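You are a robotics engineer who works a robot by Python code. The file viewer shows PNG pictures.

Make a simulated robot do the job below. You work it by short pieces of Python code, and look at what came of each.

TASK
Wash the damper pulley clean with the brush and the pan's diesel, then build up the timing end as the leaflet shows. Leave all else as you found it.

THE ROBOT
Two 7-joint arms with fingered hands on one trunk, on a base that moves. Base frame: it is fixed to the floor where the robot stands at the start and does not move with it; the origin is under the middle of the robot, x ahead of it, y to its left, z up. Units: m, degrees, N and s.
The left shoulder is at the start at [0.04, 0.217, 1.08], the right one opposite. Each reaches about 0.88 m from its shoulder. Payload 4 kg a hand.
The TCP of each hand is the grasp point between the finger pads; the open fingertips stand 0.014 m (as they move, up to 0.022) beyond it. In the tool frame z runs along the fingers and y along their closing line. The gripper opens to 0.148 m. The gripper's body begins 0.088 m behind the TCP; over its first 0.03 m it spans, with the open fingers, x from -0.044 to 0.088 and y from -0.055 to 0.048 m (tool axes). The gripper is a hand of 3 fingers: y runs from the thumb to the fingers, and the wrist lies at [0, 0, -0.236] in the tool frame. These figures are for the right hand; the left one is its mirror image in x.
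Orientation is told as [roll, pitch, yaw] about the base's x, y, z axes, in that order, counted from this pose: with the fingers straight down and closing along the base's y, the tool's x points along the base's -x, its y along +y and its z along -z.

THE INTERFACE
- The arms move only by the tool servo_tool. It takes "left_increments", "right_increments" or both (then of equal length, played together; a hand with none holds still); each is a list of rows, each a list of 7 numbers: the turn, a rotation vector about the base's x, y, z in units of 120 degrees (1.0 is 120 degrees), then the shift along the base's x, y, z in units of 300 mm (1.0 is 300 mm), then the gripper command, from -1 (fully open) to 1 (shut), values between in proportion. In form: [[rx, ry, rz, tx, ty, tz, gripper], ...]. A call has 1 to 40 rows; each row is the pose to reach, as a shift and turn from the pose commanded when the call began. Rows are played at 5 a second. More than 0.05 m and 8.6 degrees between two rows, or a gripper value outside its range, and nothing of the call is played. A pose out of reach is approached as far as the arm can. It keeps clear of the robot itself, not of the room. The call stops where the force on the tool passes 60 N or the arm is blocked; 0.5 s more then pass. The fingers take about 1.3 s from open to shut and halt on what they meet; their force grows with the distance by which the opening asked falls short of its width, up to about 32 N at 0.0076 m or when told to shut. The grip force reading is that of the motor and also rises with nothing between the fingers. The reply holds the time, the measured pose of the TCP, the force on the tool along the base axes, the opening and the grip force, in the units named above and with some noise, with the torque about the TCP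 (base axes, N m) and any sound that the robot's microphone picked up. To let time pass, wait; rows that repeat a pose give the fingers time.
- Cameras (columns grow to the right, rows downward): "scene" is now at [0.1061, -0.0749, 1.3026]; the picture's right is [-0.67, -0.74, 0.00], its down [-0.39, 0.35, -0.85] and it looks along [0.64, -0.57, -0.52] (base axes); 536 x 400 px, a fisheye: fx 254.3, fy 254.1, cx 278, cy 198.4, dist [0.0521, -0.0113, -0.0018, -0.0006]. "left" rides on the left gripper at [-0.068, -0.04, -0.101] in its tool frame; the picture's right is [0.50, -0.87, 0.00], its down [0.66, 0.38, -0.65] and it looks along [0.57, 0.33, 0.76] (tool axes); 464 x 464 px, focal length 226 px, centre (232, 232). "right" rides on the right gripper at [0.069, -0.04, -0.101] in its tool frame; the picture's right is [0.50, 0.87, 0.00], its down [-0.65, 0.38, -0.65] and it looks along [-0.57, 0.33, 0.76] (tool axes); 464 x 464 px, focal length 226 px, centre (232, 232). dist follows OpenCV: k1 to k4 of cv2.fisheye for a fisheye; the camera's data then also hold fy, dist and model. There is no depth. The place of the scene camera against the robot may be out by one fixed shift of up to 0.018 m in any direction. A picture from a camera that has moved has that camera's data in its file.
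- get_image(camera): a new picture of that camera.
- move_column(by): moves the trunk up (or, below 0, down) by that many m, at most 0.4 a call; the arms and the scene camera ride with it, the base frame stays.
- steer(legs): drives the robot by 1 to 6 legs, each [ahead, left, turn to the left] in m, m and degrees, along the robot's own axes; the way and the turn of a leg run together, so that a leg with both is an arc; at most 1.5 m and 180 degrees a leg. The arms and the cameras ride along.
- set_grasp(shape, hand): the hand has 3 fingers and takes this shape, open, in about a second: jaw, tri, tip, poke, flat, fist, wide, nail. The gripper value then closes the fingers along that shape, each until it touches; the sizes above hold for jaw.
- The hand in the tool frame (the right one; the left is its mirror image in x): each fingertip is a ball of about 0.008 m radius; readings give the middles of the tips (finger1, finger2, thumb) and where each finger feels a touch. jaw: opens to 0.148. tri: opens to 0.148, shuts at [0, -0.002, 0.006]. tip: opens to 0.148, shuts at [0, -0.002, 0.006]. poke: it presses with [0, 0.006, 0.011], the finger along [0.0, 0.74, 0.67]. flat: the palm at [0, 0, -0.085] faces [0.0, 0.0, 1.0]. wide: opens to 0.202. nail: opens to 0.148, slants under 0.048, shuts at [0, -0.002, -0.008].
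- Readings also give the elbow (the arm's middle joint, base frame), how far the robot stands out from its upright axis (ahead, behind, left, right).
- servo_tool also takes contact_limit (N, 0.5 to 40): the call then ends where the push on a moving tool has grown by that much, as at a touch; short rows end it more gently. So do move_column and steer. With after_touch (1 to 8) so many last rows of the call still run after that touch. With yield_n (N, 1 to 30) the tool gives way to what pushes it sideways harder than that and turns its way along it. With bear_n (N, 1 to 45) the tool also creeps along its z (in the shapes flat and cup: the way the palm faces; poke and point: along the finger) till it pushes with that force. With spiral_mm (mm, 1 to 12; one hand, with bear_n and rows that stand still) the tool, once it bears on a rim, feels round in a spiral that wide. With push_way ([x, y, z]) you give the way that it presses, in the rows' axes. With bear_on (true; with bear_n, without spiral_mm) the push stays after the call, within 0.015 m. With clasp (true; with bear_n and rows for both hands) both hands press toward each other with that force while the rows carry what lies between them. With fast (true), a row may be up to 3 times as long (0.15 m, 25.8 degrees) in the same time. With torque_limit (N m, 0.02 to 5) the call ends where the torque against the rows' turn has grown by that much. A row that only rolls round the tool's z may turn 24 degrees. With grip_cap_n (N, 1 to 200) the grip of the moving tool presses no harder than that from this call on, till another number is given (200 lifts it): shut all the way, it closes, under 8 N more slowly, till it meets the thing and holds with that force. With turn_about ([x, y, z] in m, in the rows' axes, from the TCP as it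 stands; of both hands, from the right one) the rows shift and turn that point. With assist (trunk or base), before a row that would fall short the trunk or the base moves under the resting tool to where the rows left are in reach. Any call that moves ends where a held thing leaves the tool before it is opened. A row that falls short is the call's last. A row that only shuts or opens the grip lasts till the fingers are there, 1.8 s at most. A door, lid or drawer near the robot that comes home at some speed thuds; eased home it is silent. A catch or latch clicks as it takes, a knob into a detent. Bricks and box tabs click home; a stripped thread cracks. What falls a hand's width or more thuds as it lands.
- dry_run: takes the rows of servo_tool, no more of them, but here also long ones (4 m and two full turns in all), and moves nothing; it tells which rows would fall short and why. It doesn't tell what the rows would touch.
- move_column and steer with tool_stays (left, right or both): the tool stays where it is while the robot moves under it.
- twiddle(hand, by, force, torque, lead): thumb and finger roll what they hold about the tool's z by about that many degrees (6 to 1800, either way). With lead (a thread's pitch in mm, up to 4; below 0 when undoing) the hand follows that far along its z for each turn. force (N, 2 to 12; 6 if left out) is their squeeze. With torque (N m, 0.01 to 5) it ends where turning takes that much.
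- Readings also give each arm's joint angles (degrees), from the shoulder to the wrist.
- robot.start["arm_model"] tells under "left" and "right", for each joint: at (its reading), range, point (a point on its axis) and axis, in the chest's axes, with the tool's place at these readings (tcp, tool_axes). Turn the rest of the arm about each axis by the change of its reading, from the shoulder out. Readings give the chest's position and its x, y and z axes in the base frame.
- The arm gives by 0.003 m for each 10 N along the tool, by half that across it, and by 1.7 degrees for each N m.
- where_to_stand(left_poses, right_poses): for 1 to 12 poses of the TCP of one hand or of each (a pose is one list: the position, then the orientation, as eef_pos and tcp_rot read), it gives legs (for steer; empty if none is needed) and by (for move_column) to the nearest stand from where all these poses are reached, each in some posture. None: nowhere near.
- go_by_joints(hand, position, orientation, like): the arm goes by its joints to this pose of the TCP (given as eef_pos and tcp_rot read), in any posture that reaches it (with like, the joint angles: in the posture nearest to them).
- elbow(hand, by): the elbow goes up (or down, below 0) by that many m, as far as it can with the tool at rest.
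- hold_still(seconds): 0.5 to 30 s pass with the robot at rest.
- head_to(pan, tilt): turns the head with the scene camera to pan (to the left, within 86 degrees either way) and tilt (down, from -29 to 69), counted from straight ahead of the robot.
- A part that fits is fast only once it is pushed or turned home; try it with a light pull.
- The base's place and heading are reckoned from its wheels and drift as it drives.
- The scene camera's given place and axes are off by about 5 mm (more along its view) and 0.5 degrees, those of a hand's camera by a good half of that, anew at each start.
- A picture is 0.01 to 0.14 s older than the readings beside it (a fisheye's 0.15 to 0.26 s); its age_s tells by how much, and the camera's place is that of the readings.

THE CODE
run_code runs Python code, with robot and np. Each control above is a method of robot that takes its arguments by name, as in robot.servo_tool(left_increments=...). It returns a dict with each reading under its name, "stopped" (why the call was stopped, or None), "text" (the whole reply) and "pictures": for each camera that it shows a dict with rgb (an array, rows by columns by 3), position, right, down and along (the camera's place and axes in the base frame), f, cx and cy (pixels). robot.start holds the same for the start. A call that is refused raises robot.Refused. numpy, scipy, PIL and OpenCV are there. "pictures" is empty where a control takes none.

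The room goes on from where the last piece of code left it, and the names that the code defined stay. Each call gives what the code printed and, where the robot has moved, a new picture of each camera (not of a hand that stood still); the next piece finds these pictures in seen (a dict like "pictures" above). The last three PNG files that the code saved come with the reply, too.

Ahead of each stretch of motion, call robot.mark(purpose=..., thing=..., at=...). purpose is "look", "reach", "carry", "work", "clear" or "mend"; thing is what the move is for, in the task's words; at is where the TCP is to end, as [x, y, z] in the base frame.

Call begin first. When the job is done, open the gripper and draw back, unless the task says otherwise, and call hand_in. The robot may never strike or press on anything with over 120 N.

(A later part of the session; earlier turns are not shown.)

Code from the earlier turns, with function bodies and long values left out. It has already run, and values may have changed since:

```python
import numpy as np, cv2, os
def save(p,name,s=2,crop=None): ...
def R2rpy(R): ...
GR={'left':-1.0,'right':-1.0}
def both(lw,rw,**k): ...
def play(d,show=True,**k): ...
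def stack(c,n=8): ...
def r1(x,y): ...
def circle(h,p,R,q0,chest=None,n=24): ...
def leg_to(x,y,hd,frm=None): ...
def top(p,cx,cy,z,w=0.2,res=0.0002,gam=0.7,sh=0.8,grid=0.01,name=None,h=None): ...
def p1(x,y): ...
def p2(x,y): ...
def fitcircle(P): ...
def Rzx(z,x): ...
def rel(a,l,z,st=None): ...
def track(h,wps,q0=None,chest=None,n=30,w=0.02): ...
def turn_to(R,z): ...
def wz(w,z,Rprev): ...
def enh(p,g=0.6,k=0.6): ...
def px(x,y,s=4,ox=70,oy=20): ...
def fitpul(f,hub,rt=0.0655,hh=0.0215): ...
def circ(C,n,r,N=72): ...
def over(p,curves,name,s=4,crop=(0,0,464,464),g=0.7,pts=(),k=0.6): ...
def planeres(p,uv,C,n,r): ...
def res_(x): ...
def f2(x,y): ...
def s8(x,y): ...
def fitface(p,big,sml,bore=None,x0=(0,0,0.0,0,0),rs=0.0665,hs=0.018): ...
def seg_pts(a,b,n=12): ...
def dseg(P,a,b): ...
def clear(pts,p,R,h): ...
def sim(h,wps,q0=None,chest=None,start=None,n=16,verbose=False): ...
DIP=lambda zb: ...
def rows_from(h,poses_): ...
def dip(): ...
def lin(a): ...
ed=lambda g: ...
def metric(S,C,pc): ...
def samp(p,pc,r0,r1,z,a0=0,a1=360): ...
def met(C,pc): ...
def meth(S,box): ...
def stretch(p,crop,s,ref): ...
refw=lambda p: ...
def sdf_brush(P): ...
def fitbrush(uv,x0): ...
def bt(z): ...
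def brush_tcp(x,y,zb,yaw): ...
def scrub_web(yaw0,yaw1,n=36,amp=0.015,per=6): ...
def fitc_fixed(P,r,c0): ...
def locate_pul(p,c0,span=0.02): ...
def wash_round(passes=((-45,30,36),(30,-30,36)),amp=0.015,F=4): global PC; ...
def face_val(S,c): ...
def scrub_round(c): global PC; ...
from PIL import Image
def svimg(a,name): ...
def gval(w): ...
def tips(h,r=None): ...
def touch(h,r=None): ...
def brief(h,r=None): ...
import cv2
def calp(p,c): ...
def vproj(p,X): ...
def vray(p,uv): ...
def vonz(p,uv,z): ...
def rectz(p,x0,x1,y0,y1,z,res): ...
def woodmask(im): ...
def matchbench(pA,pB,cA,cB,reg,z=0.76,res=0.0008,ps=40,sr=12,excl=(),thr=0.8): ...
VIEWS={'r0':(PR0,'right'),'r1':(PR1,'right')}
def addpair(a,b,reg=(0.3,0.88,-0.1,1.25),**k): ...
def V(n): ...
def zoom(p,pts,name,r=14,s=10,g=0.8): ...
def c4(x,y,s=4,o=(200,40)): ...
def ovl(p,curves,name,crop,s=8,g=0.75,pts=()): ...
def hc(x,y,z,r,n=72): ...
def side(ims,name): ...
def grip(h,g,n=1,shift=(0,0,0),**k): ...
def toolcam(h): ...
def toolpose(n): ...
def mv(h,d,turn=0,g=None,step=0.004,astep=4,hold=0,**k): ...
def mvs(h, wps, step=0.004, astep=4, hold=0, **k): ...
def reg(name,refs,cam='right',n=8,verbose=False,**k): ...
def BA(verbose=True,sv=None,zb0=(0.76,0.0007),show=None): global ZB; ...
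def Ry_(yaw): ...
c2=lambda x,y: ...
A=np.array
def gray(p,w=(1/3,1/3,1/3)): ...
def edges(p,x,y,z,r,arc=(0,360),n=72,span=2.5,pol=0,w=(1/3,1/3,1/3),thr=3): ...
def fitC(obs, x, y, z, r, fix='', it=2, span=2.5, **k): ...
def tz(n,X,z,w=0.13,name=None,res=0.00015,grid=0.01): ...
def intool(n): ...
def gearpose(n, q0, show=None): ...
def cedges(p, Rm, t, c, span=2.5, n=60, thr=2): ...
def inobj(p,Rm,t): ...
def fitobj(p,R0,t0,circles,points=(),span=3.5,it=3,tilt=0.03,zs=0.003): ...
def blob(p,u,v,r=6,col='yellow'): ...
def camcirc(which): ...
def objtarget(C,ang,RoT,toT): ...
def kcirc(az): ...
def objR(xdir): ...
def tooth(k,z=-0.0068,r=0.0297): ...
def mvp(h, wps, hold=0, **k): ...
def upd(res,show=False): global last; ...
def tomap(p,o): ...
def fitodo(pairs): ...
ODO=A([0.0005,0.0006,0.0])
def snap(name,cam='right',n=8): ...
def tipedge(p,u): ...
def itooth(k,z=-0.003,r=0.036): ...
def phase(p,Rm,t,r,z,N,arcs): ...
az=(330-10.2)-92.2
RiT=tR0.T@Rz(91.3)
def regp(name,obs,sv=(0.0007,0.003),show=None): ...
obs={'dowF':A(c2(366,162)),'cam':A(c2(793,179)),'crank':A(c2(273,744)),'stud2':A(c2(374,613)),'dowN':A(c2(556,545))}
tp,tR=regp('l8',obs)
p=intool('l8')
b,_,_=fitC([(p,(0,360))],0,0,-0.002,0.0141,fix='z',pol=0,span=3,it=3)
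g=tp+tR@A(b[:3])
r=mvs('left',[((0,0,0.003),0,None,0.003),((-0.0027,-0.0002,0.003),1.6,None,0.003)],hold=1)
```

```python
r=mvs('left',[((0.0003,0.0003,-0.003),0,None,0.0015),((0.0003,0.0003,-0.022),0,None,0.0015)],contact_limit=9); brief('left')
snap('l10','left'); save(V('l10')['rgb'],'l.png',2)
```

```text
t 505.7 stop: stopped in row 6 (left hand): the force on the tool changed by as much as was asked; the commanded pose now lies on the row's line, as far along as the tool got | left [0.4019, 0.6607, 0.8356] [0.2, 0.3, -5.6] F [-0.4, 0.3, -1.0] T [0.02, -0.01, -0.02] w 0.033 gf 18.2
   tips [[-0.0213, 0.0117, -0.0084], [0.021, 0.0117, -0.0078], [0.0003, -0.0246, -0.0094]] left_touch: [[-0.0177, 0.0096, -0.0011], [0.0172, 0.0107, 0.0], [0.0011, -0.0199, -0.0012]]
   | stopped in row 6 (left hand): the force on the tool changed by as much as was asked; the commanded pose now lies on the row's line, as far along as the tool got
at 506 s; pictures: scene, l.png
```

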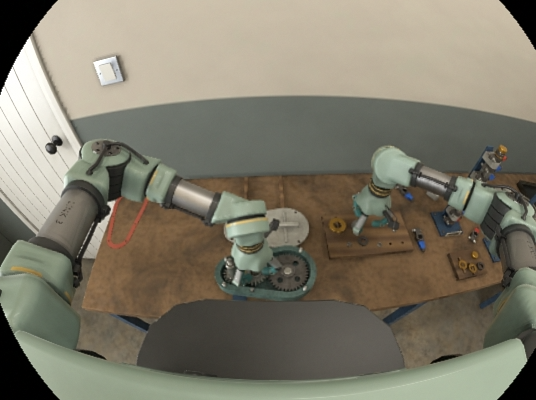

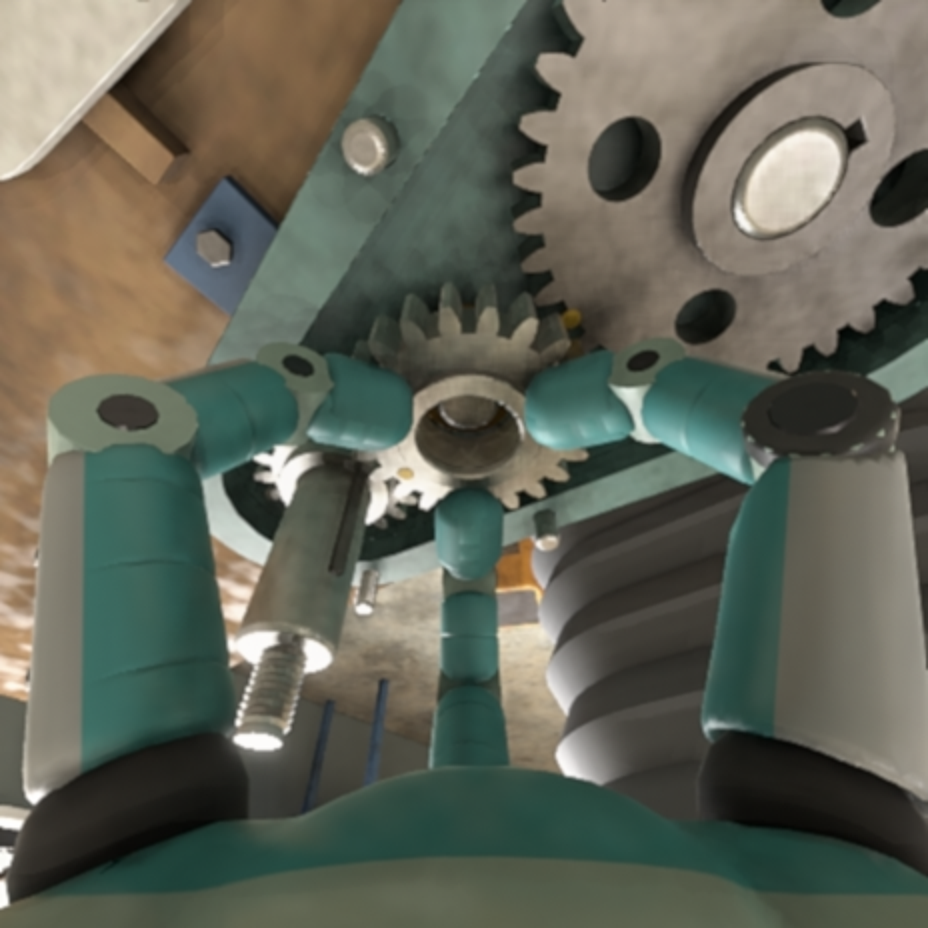

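```python
VIEWS['l10']=(tomap(stack('left',24),ODO),'left')
def crop(n,cr,s,lo,hi):
    u0,v0,u1,v1=cr; im=np.asarray(VIEWS[n][0]['rgb'],np.float32)[v0:v1,u0:u1]
    im=cv2.resize(im,None,fx=s,fy=s,interpolation=cv2.INTER_CUBIC); im=(255*np.clip((im-lo)/(hi-lo),0,1)).astype(np.uint8).copy()
    for v in range((v0//5+1)*5,v1,5):
        y=int((v-v0+.5)*s); cv2.line(im,(0,y),(6,y),(255,255,0),1); cv2.putText(im,str(v),(8,y+4),0,0.38,(255,255,0),1)
    for u in range((u0//10+1)*10,u1,10):
        x=int((u-u0+.5)*s); cv2.line(im,(x,0),(x,6),(255,255,0),1); cv2.putText(im,str(u),(x-12,18),0,0.38,(255,255,0),1)
    return im
cr=(203,192,265,242)
I=[crop(n,cr,11,5,125) for n in('l6','l7','l9','l10')]
Image.fromarray(np.vstack([np.hstack(I[:2]),np.hstack(I[2:])])).save('a.png')
r=robot.hold_still(seconds=1.0); upd(r); brief('left')
s2=snap('s2','scene',12); save(s2['rgb'],'s.png',9,crop=(205,215,325,310))
```

```text
t 506.7 stop: None | left [0.4019, 0.6608, 0.8356] [0.2, 0.2, -5.6] F [-0.8, 0.3, -2.1] T [0.02, -0.02, -0.01] w 0.0329 gf 18.2
   tips [[-0.0213, 0.0117, -0.0084], [0.021, 0.0117, -0.0078], [0.0002, -0.0254, -0.0078]] left_touch: [[-0.0187, 0.0086, -0.0006], [0.0172, 0.0108, 0.0004], [0.0011, -0.0195, -0.0006]]
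at 507 s; pictures: scene, a.png, s.png
```

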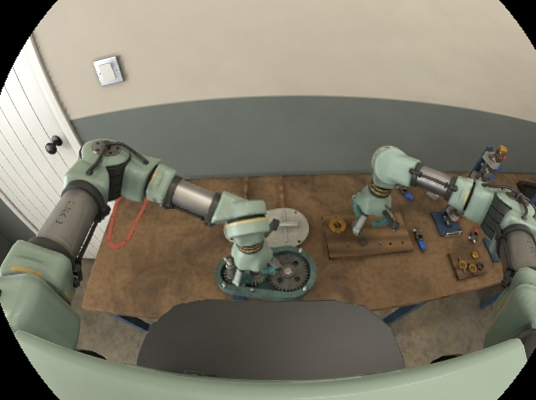

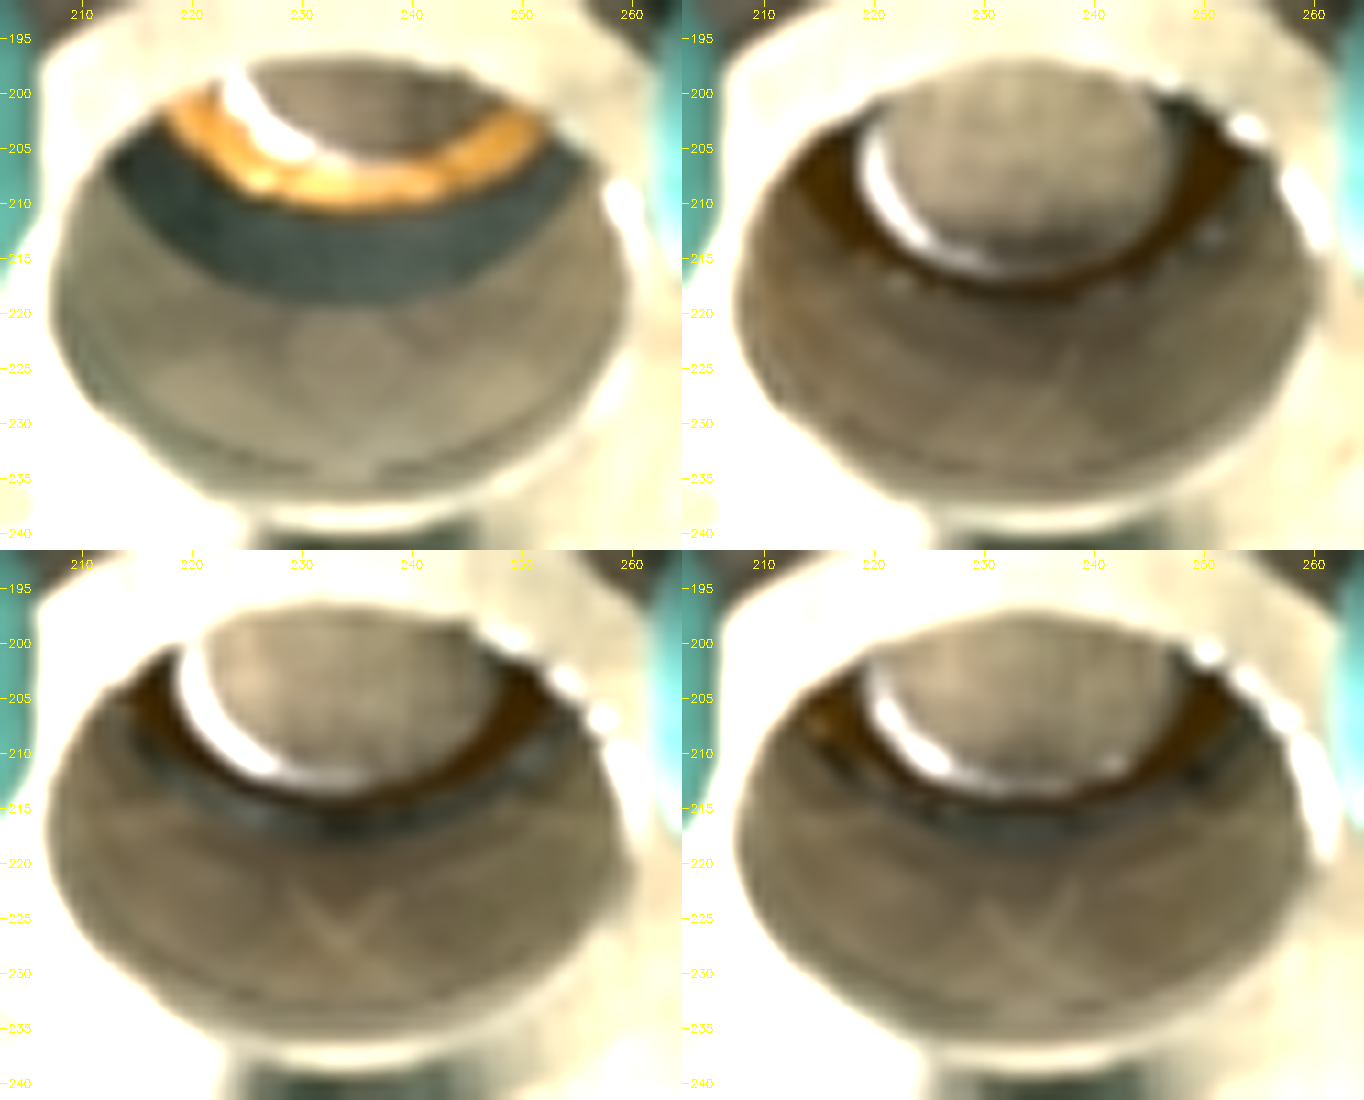

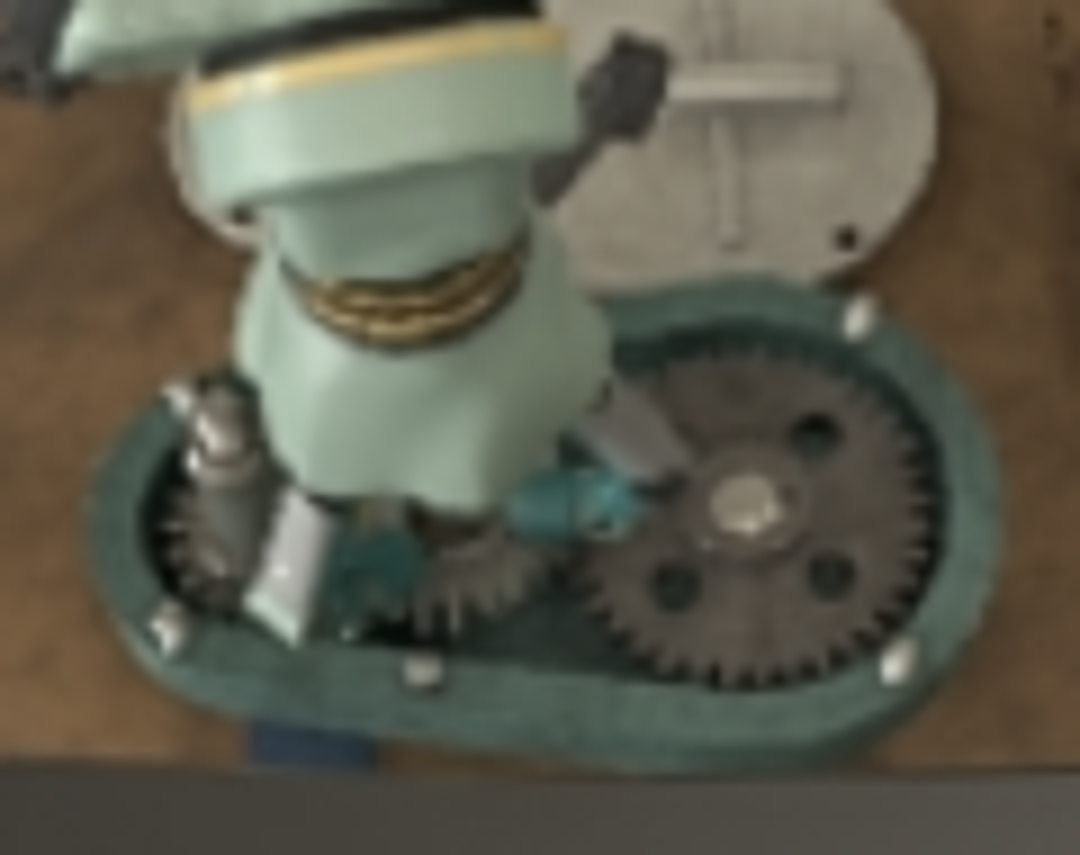

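```python
F0=A([0,0,-3.2]); 
def contact(h,r,W=3.2,zc=-0.017,T0=(0,0,0)):
    F=A(r[h+'_ft_force'])+[0,0,W]; T=A(r[h+'_ft_torque'])-T0
    ry=(T[0]+zc*F[1])/F[2]; rx=-(T[1]-zc*F[0])/F[2]
    print('contact at',np.round([rx,ry],4),'r %.4f dir %.0f'%(np.hypot(rx,ry),np.degrees(np.arctan2(ry,rx))),'F',np.round(F,1))
r=robot.servo_tool(left_increments=[[0,0,0,0,0,0,1.0]]*8,bear_n=8); upd(r); brief('left'); contact('left',r)
snap('l11','left'); Image.fromarray(np.hstack([crop(n,cr,11,5,125) for n in('l10','l11')])).save('a.png')
```

```text
t 508.7 stop: None | left [0.402, 0.6607, 0.8354] [0.2, 0.2, -5.6] F [-1.8, 0.2, 6.2] T [0.02, -0.01, -0.01] w 0.0329 gf 18.2
   tips [[-0.0213, 0.0117, -0.0084], [0.021, 0.0117, -0.0078], [-0.0001, -0.0255, -0.0094]] left_touch: [[-0.0181, 0.0093, -0.0006], [0.0174, 0.011, -0.0004], [0.0008, -0.0197, -0.001]]
contact at [0.0043 0.0018] r 0.0047 dir 22 F [-1.8  0.2  9.4]
at 509 s; pictures: scene, a.png
```

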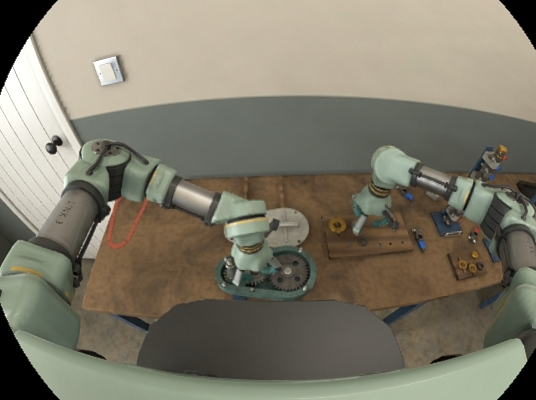

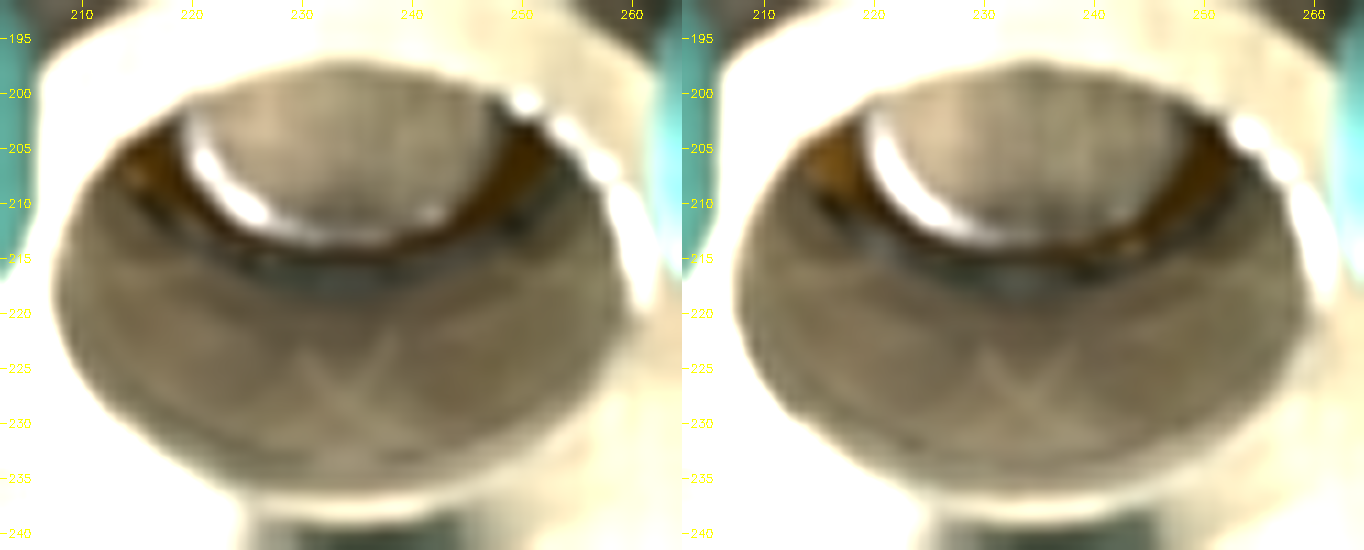

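```python
dv=A([np.cos(np.radians(335)),np.sin(np.radians(335)),0]); ax=A([dv[1],-dv[0],0]); print(np.cross(ax,-dv))
r=mvp('left',[((0,0,0.0015),ax*2.5,None,0.001),(dv*0.0026+[0,0,0.0015],ax*2.5,None,0.0004)],hold=3,bear_n=3,turn_about=[0,0,-0.016]); brief('left'); contact('left',r)
snap('l12','left'); Image.fromarray(np.hstack([crop(n,cr,11,5,125) for n in('l11','l12')])).save('a.png')
```

```text
[ 0. -0. -1.]
t 511.4 stop: None | left [0.4029, 0.6607, 0.832] [-0.6, -2.4, -5.5] F [-0.2, 0.3, -3.3] T [0.01, 0.03, 0.03] w 0.0326 gf 18.3
   tips [[-0.021, 0.0116, -0.0077], [0.0209, 0.0117, -0.0091], [-0.0001, -0.0251, -0.0072]] left_touch: [[-0.0179, 0.0083, -0.0008], [0.0166, 0.0099, -0.0013], [0.0004, -0.0206, -0.001]]
contact at [ 0.266 -0.049] r 0.2705 dir -10 F [-0.2  0.3 -0.1]
at 511 s; pictures: scene, left, a.png
```

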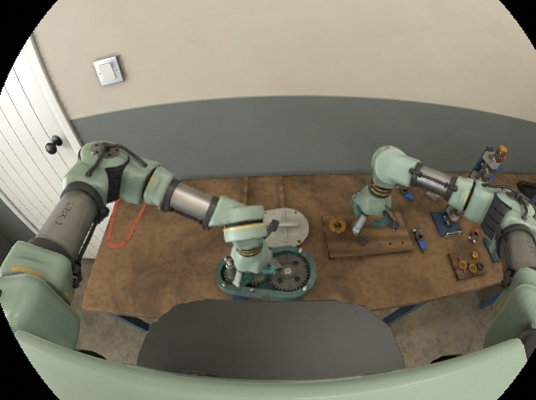

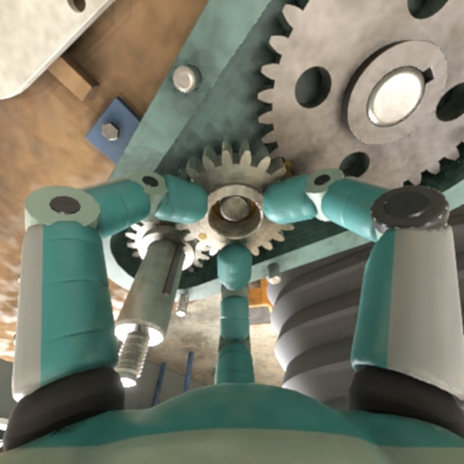

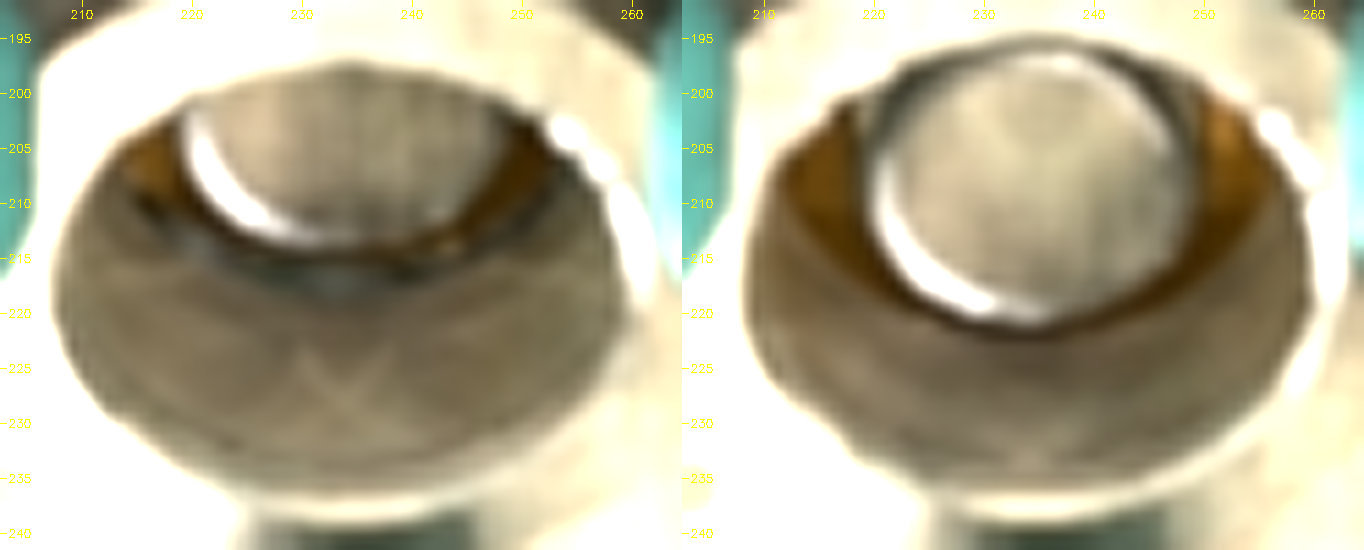

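```python
r=mvp('left',[((0,0,0.0),-ax*2.5,None,0.002),((0,0,-0.017),-ax*2.5,None,0.0015)],contact_limit=6,turn_about=[0,0,-0.016]); brief('left'); contact('left',r)
snap('l13','left'); save(V('l13')['rgb'],'l.png',2)
```

```text
t 514.5 stop: stopped in row 13 (left hand): the force on the tool changed by as much as was asked; the commanded pose now lies on the row's line, as far along as the tool got | left [0.4045, 0.6609, 0.819] [0.3, -0.4, -5.5] F [-0.2, 0.2, -1.1] T [0.0, -0.07, 0.03] w 0.0322 gf 18.2
   tips [[-0.0217, 0.0118, -0.0081], [0.0211, 0.0117, -0.0075], [-0.0001, -0.0251, -0.0072]] left_touch: [[-0.0188, 0.0078, -0.0013], [0.0163, 0.0106, -0.0003], [0.0018, -0.0212, -0.0007]]
   | stopped in row 13 (left hand): the force on the tool changed by as much as was asked; the commanded pose now lies on the row's line, as far along as the tool got
contact at [ 0.035  -0.0016] r 0.0350 dir -3 F [-0.2  0.2  2.1]
at 515 s; pictures: scene, left, l.png
```

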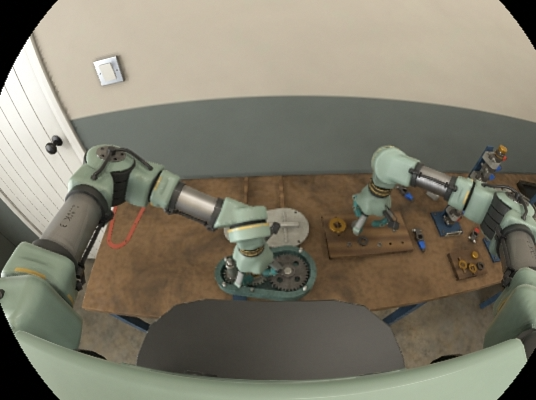

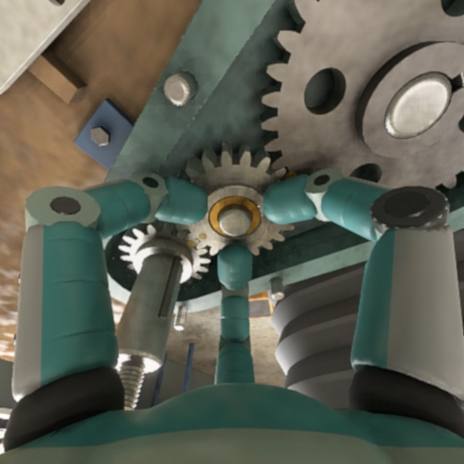

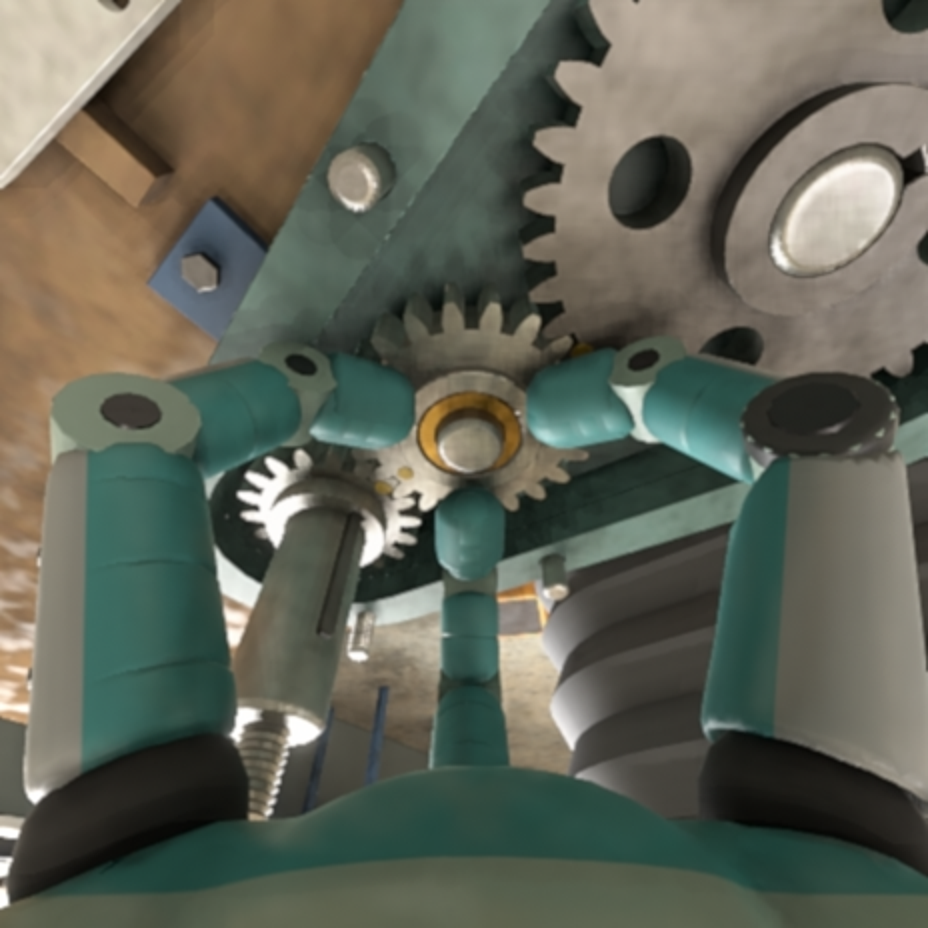

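```python
robot.mark(purpose="clear",thing="idler gear",at=[0.404,0.66,0.92])
r=mvs('left',[((0,0,0.002),0,gval(0.041),0.004),((0,0,0.004),0,gval(0.043),0.002),((0,0,0.10),0,None,0.022)],hold=1); brief('left')
snap('l14','left'); q=V('l14'); save(q['rgb'],'l.png',2)
top(q,0.404,0.655,0.8153,w=0.16,res=0.00016,name='a.png',gam=1.1)
```

```text
t 516.4 stop: None | left [0.4033, 0.6611, 0.9189] [0.1, -0.4, -5.6] F [-0.2, 0.2, 0.3] T [-0.01, 0.02, -0.01] w 0.0422 gf 0.0
   tips [[-0.0264, 0.0158, -0.0081], [0.026, 0.0143, -0.0083], [-0.0007, -0.0295, -0.0089]] left no touch
at 516 s; pictures: scene, left, l.png, a.png
```

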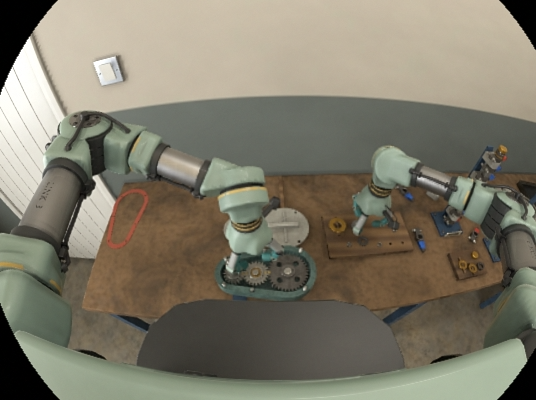

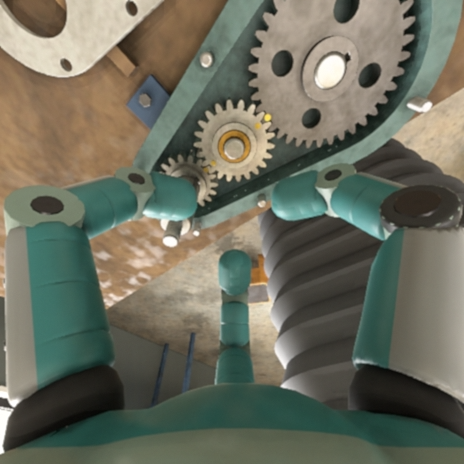

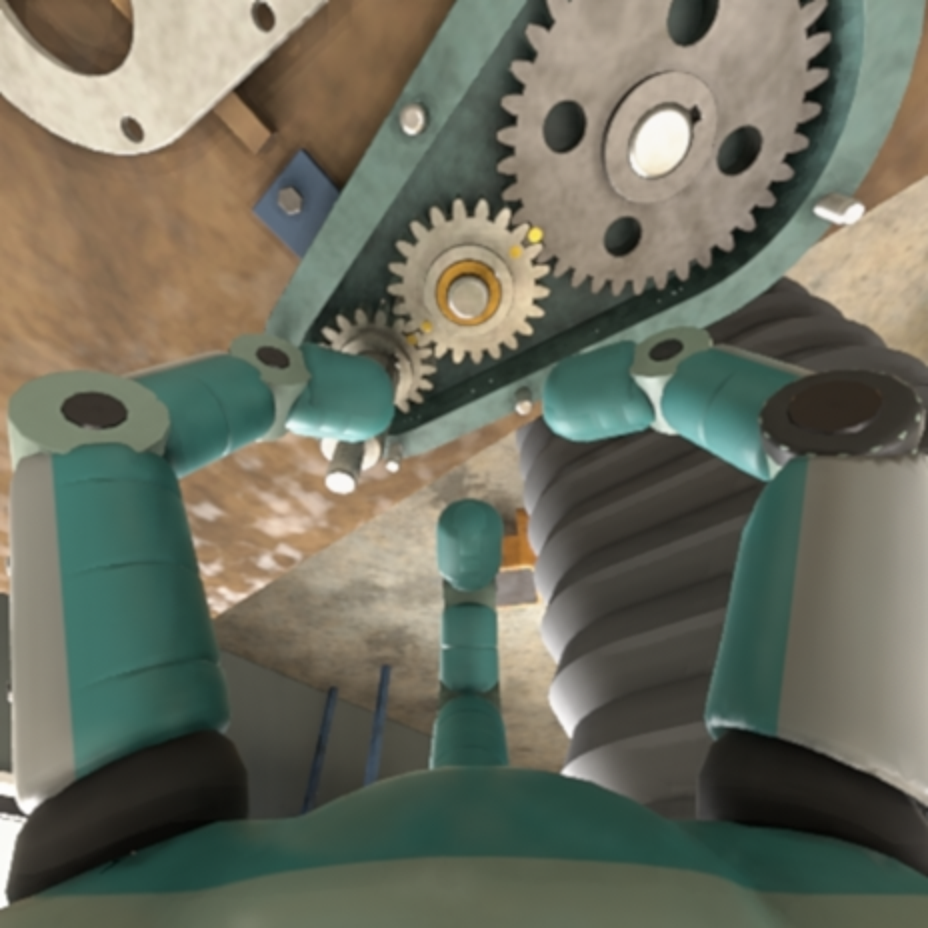

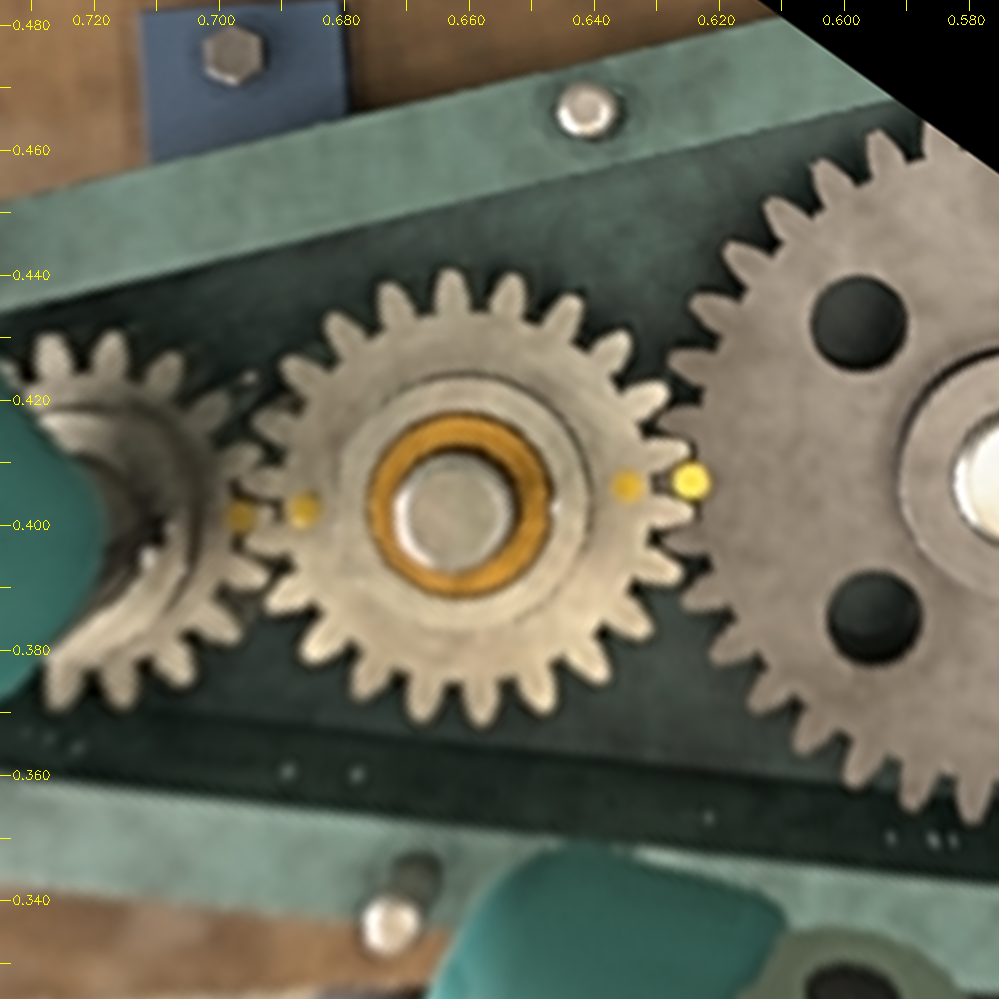

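```python
top(V('r35'),0.565,0.37,0.778,w=0.15,res=0.00015,name='a.png')
s3=snap('s3','scene',16); top(V('s3'),0.58,1.05,0.7615,w=0.42,res=0.0005,grid=0.02,name='b.png')
side([ovl(V('r14'),[],None,(165,250,275,320),6),ovl(V('r24'),[],None,(295,290,385,365),6)],'c.png')
```

```text
at 516 s; pictures: a.png, b.png, c.png
```

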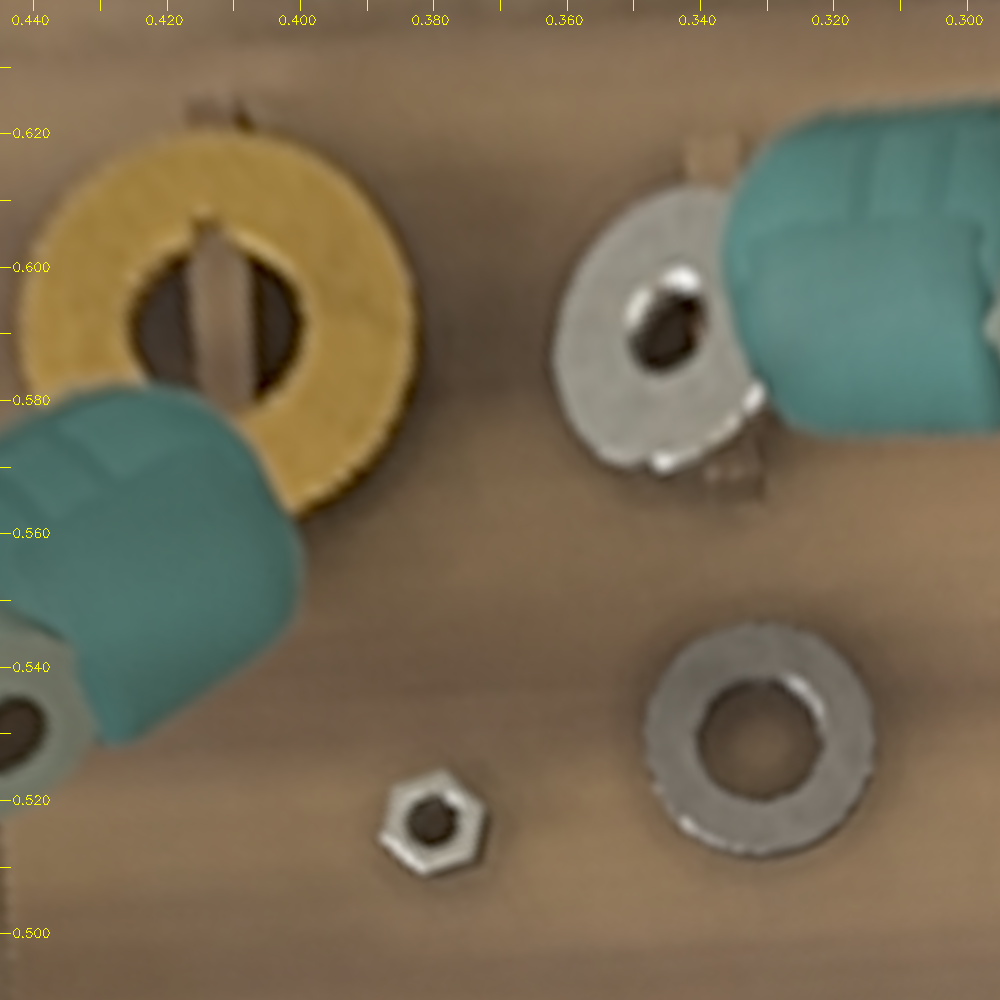

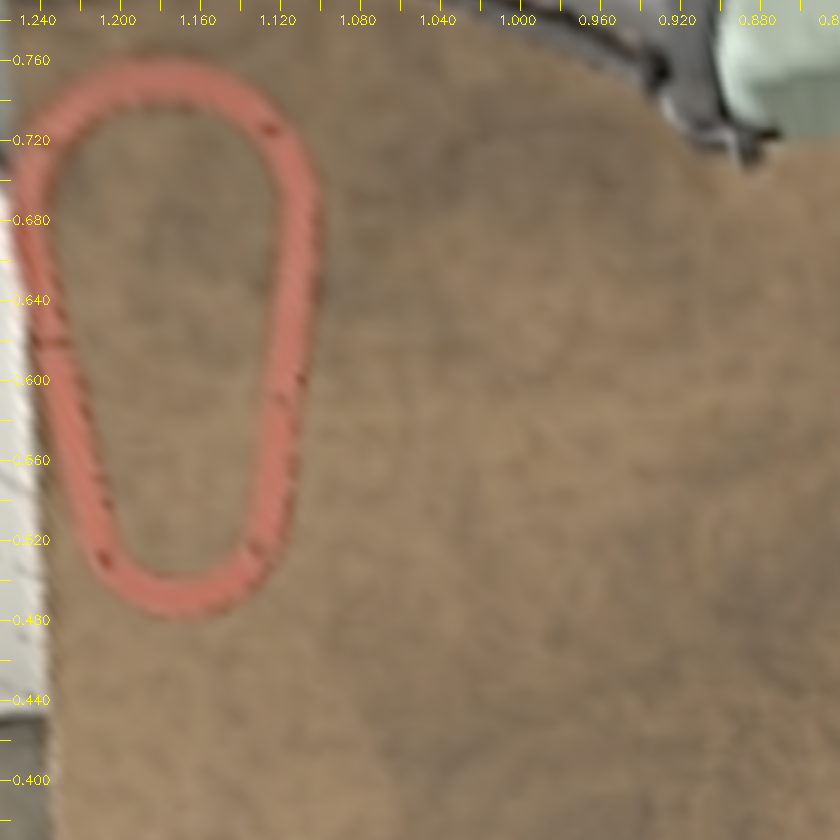

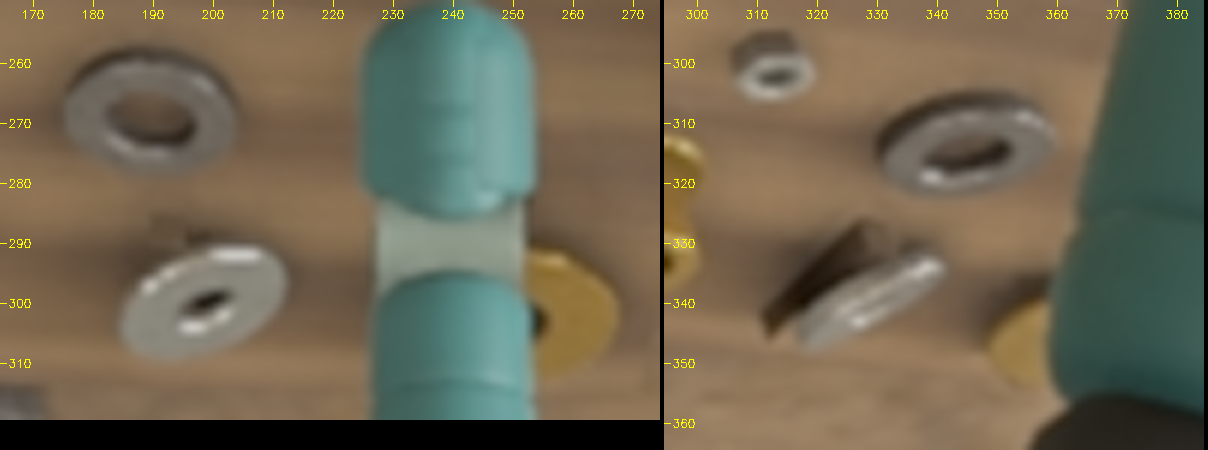

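```python
TW,n_,e_=fitC([(V('r35'),(0,360)),(V('r1'),(0,360))],0.529,0.331,0.778,0.0093,pol=1,span=3); print(TW,n_,e_)
print(fitC([(V('r35'),(0,360))],*TW[:3],0.0172,fix='z',pol=-1,span=2))
robot.mark(purpose="reach",thing="thrust washer",at=[0.529,0.331,0.776])
lw=[([0.43,0.76,0.95],(0,0,-20),None),([0.50,1.02,0.93],(0,0,-70),None)]
rw=[([0.531,0.336,0.82],(0,0,22),None),([TW[0]-ODO[0],TW[1]-ODO[1],0.790],(0,0,30),gval(0.045))]
sim('left',lw); sim('right',rw)
r=play(both(lw,rw,step=0.035),show=False); upd(r); brief('right'); brief('left')
tp,tR=reg('r36',['r35','r14','r4','r0']); q=V('r36'); save(q['rgb'],'r.png',2)
b,n_,e_=fitC([(q,(0,360))],*TW,fix='z',pol=1,span=4,it=3); print(b,n_,e_,b[:3]-tp)
snap('l15','left'); save(V('l15')['rgb'],'l.png',2)
```

```text
[0.5279 0.3312 0.7803 0.0092] [72, 72] 0.21
(array([0.5285, 0.3311, 0.7803, 0.0169]), [72], 0.15)
left end q [ 103.   55. -131.   92. -102.   69. -148.] el [0.278 1.117 1.305] short 0.0 {'leaflet': 1.327, 'post': 0.833, 'pattern': 0.63}
right end q [ 57.  42. -82.  82.  92. -86. -52.] el [0.316 0.175 1.12 ] short 0.0 {'leaflet': 0.86, 'post': 0.36, 'pattern': 0.259}
t 520.3 stop: None | right [0.5269, 0.3312, 0.7879] [0.1, 0.2, 29.8] F [-0.4, 0.0, 0.4] T [-0.01, -0.01, 0.01] w 0.0469 gf 0.2
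   tips [[0.0264, 0.0158, -0.0077], [-0.027, 0.0157, -0.0077], [0.0003, -0.0295, -0.0082]] right no touch
t 520.3 stop: None | left [0.5003, 1.0197, 0.9304] [-0.2, 0.1, -70.2] F [0.3, -0.9, 0.4] T [0.01, -0.01, -0.01] w 0.0425 gf 0.1
   tips [[-0.0264, 0.0158, -0.0081], [0.026, 0.0143, -0.0083], [-0.0007, -0.0295, -0.0089]] left no touch
r36 matches [75, 80, 32, 11] corr mm [ 0.91 -0.94  0.49] deg [ 0.    0.05 -0.02] rms 0.67
[0.528  0.3319 0.7803 0.0092] [72] 0.11 [ 0.0005 -0.0006 -0.0082]
at 520 s; pictures: scene, right, left, r.png, l.png
```

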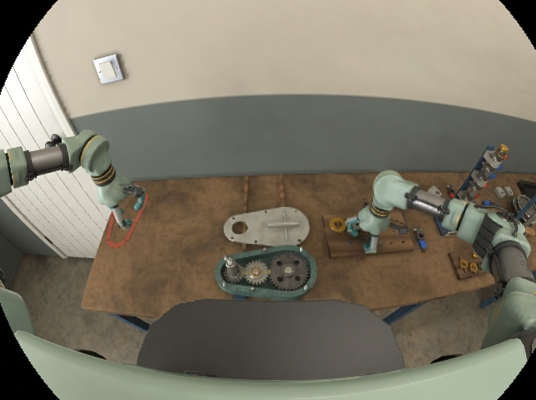

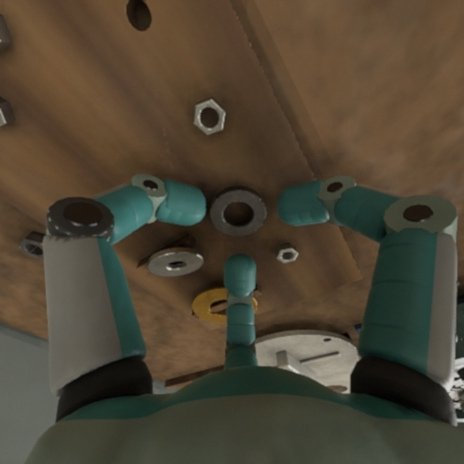

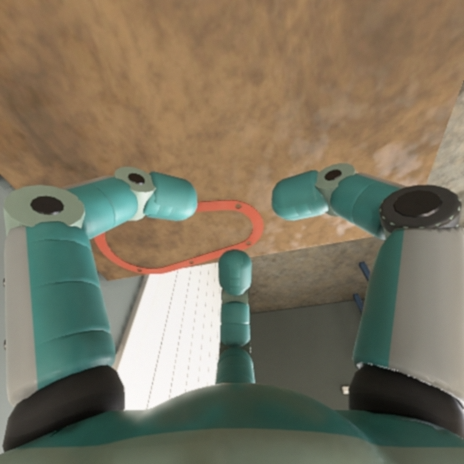

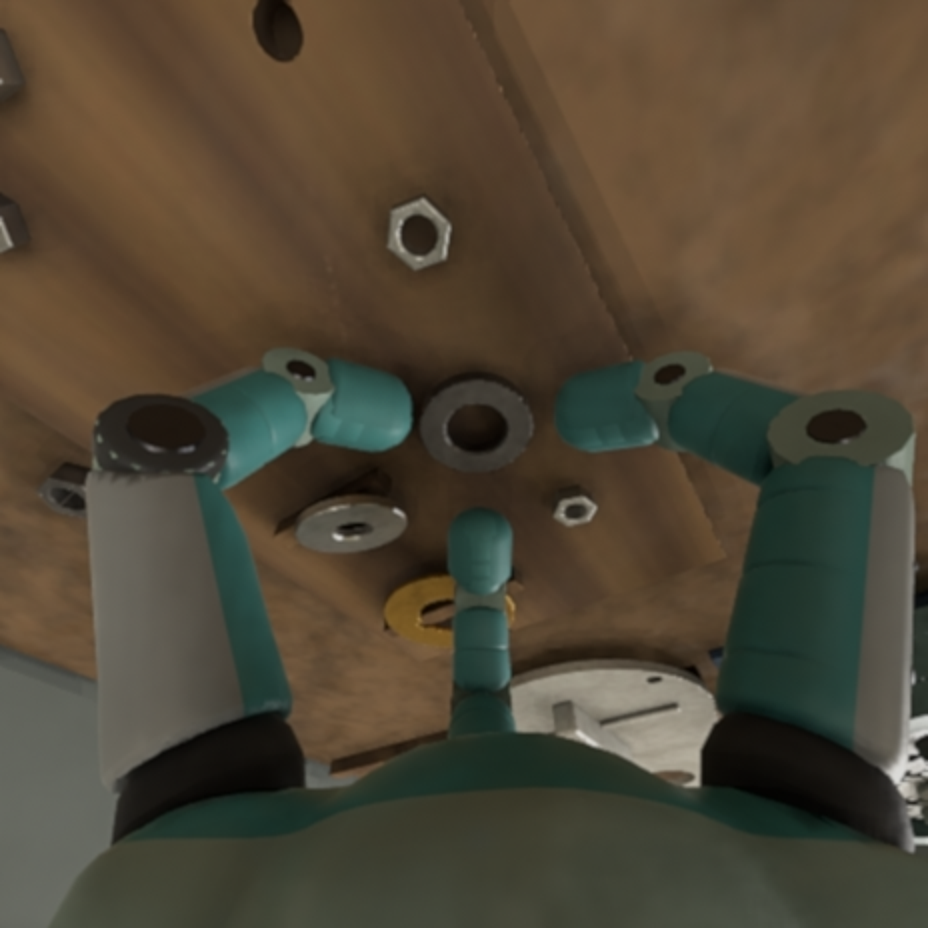

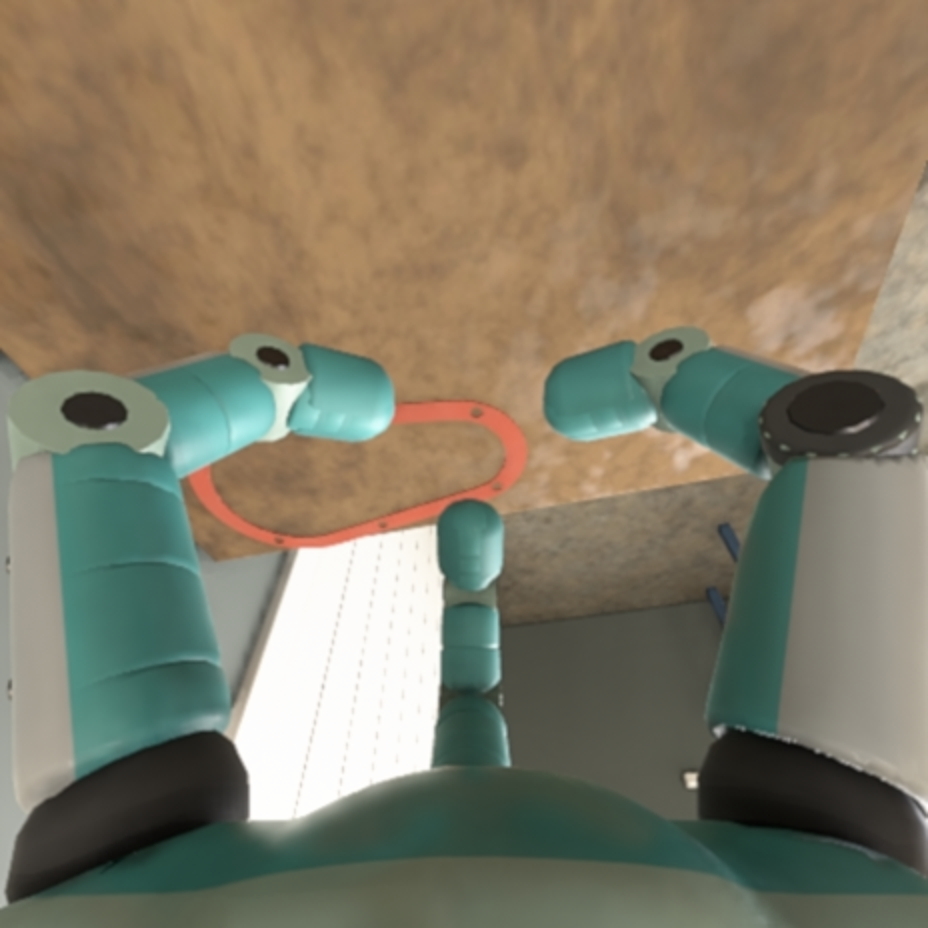

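```python
r=mv('right',(0.0007,-0.0003,-0.018),step=0.003,contact_limit=3); brief('right')
r=robot.servo_tool(right_increments=[[0,0,0,0,0,0,1.0]]*3,bear_n=3,grip_cap_n=10); GR['right']=1.0; upd(r); brief('right')
robot.mark(purpose="carry",thing="thrust washer",at=[0.4036,0.66,0.835])
r=mvs('right',[((0,0,0.008),0,None,0.004),((0,0,0.03),0,None,0.008)],hold=1); brief('right')
snap('r37'); p=intool('r37'); b,n_,e_=fitC([(p,(0,360))],0,0,-0.004,0.0092,fix='r',pol=0,span=4,it=3); print(b,n_,e_)
ovl(p,[hc(*b),hc(b[0],b[1],b[2],0.017),hc(b[0],b[1],b[2]+0.004,0.017)],'a.png',(190,180,290,270),8,g=0.6)
```

```text
t 522.3 stop: stopped in row 7 (right hand): the force on the tool changed by as much as was asked; the commanded pose now lies on the row's line, as far along as the tool got | right [0.5276, 0.333, 0.7763] [0.1, 0.2, 29.8] F [0.1, -1.1, 1.7] T [0.0, 0.01, 0.05] w 0.047 gf 0.0
   tips [[0.0276, 0.0152, -0.0075], [-0.0255, 0.015, -0.0082], [0.0006, -0.0312, -0.0082]] right_touch: [[0.0223, 0.014, -0.0002], [-0.0245, 0.0109, -0.0003], -]
   | stopped in row 7 (right hand): the force on the tool changed by as much as was asked; the commanded pose now lies on the row's line, as far along as the tool got
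t 523.9 stop: None | right [0.5269, 0.3327, 0.7747] [0.0, 0.1, 29.8] F [-0.3, 1.0, 2.1] T [-0.04, -0.01, 0.0] w 0.0308 gf 9.8
   tips [[0.0198, 0.0112, -0.009], [-0.0184, 0.0097, -0.0085], [0.0005, -0.0238, -0.0087]] right_touch: [[0.0138, 0.0081, -0.0053], [-0.0139, 0.0084, -0.0076], [0.0003, -0.0179, -0.0058]]
t 525.4 stop: None | right [0.5276, 0.3314, 0.8037] [0.1, 0.2, 29.8] F [0.7, -0.7, -1.0] T [-0.02, 0.03, 0.03] w 0.0304 gf 10.0
   tips [[0.0189, 0.0106, -0.0096], [-0.0184, 0.0097, -0.0085], [0.0005, -0.0238, -0.0087]] right_touch: [[0.0149, 0.0073, -0.0062], [-0.0136, 0.0071, -0.0064], [-0.0005, -0.0171, -0.0055]]
[ 0.002  -0.0017 -0.007   0.0092] [72] 0.1
at 525 s; pictures: scene, right, a.png
```

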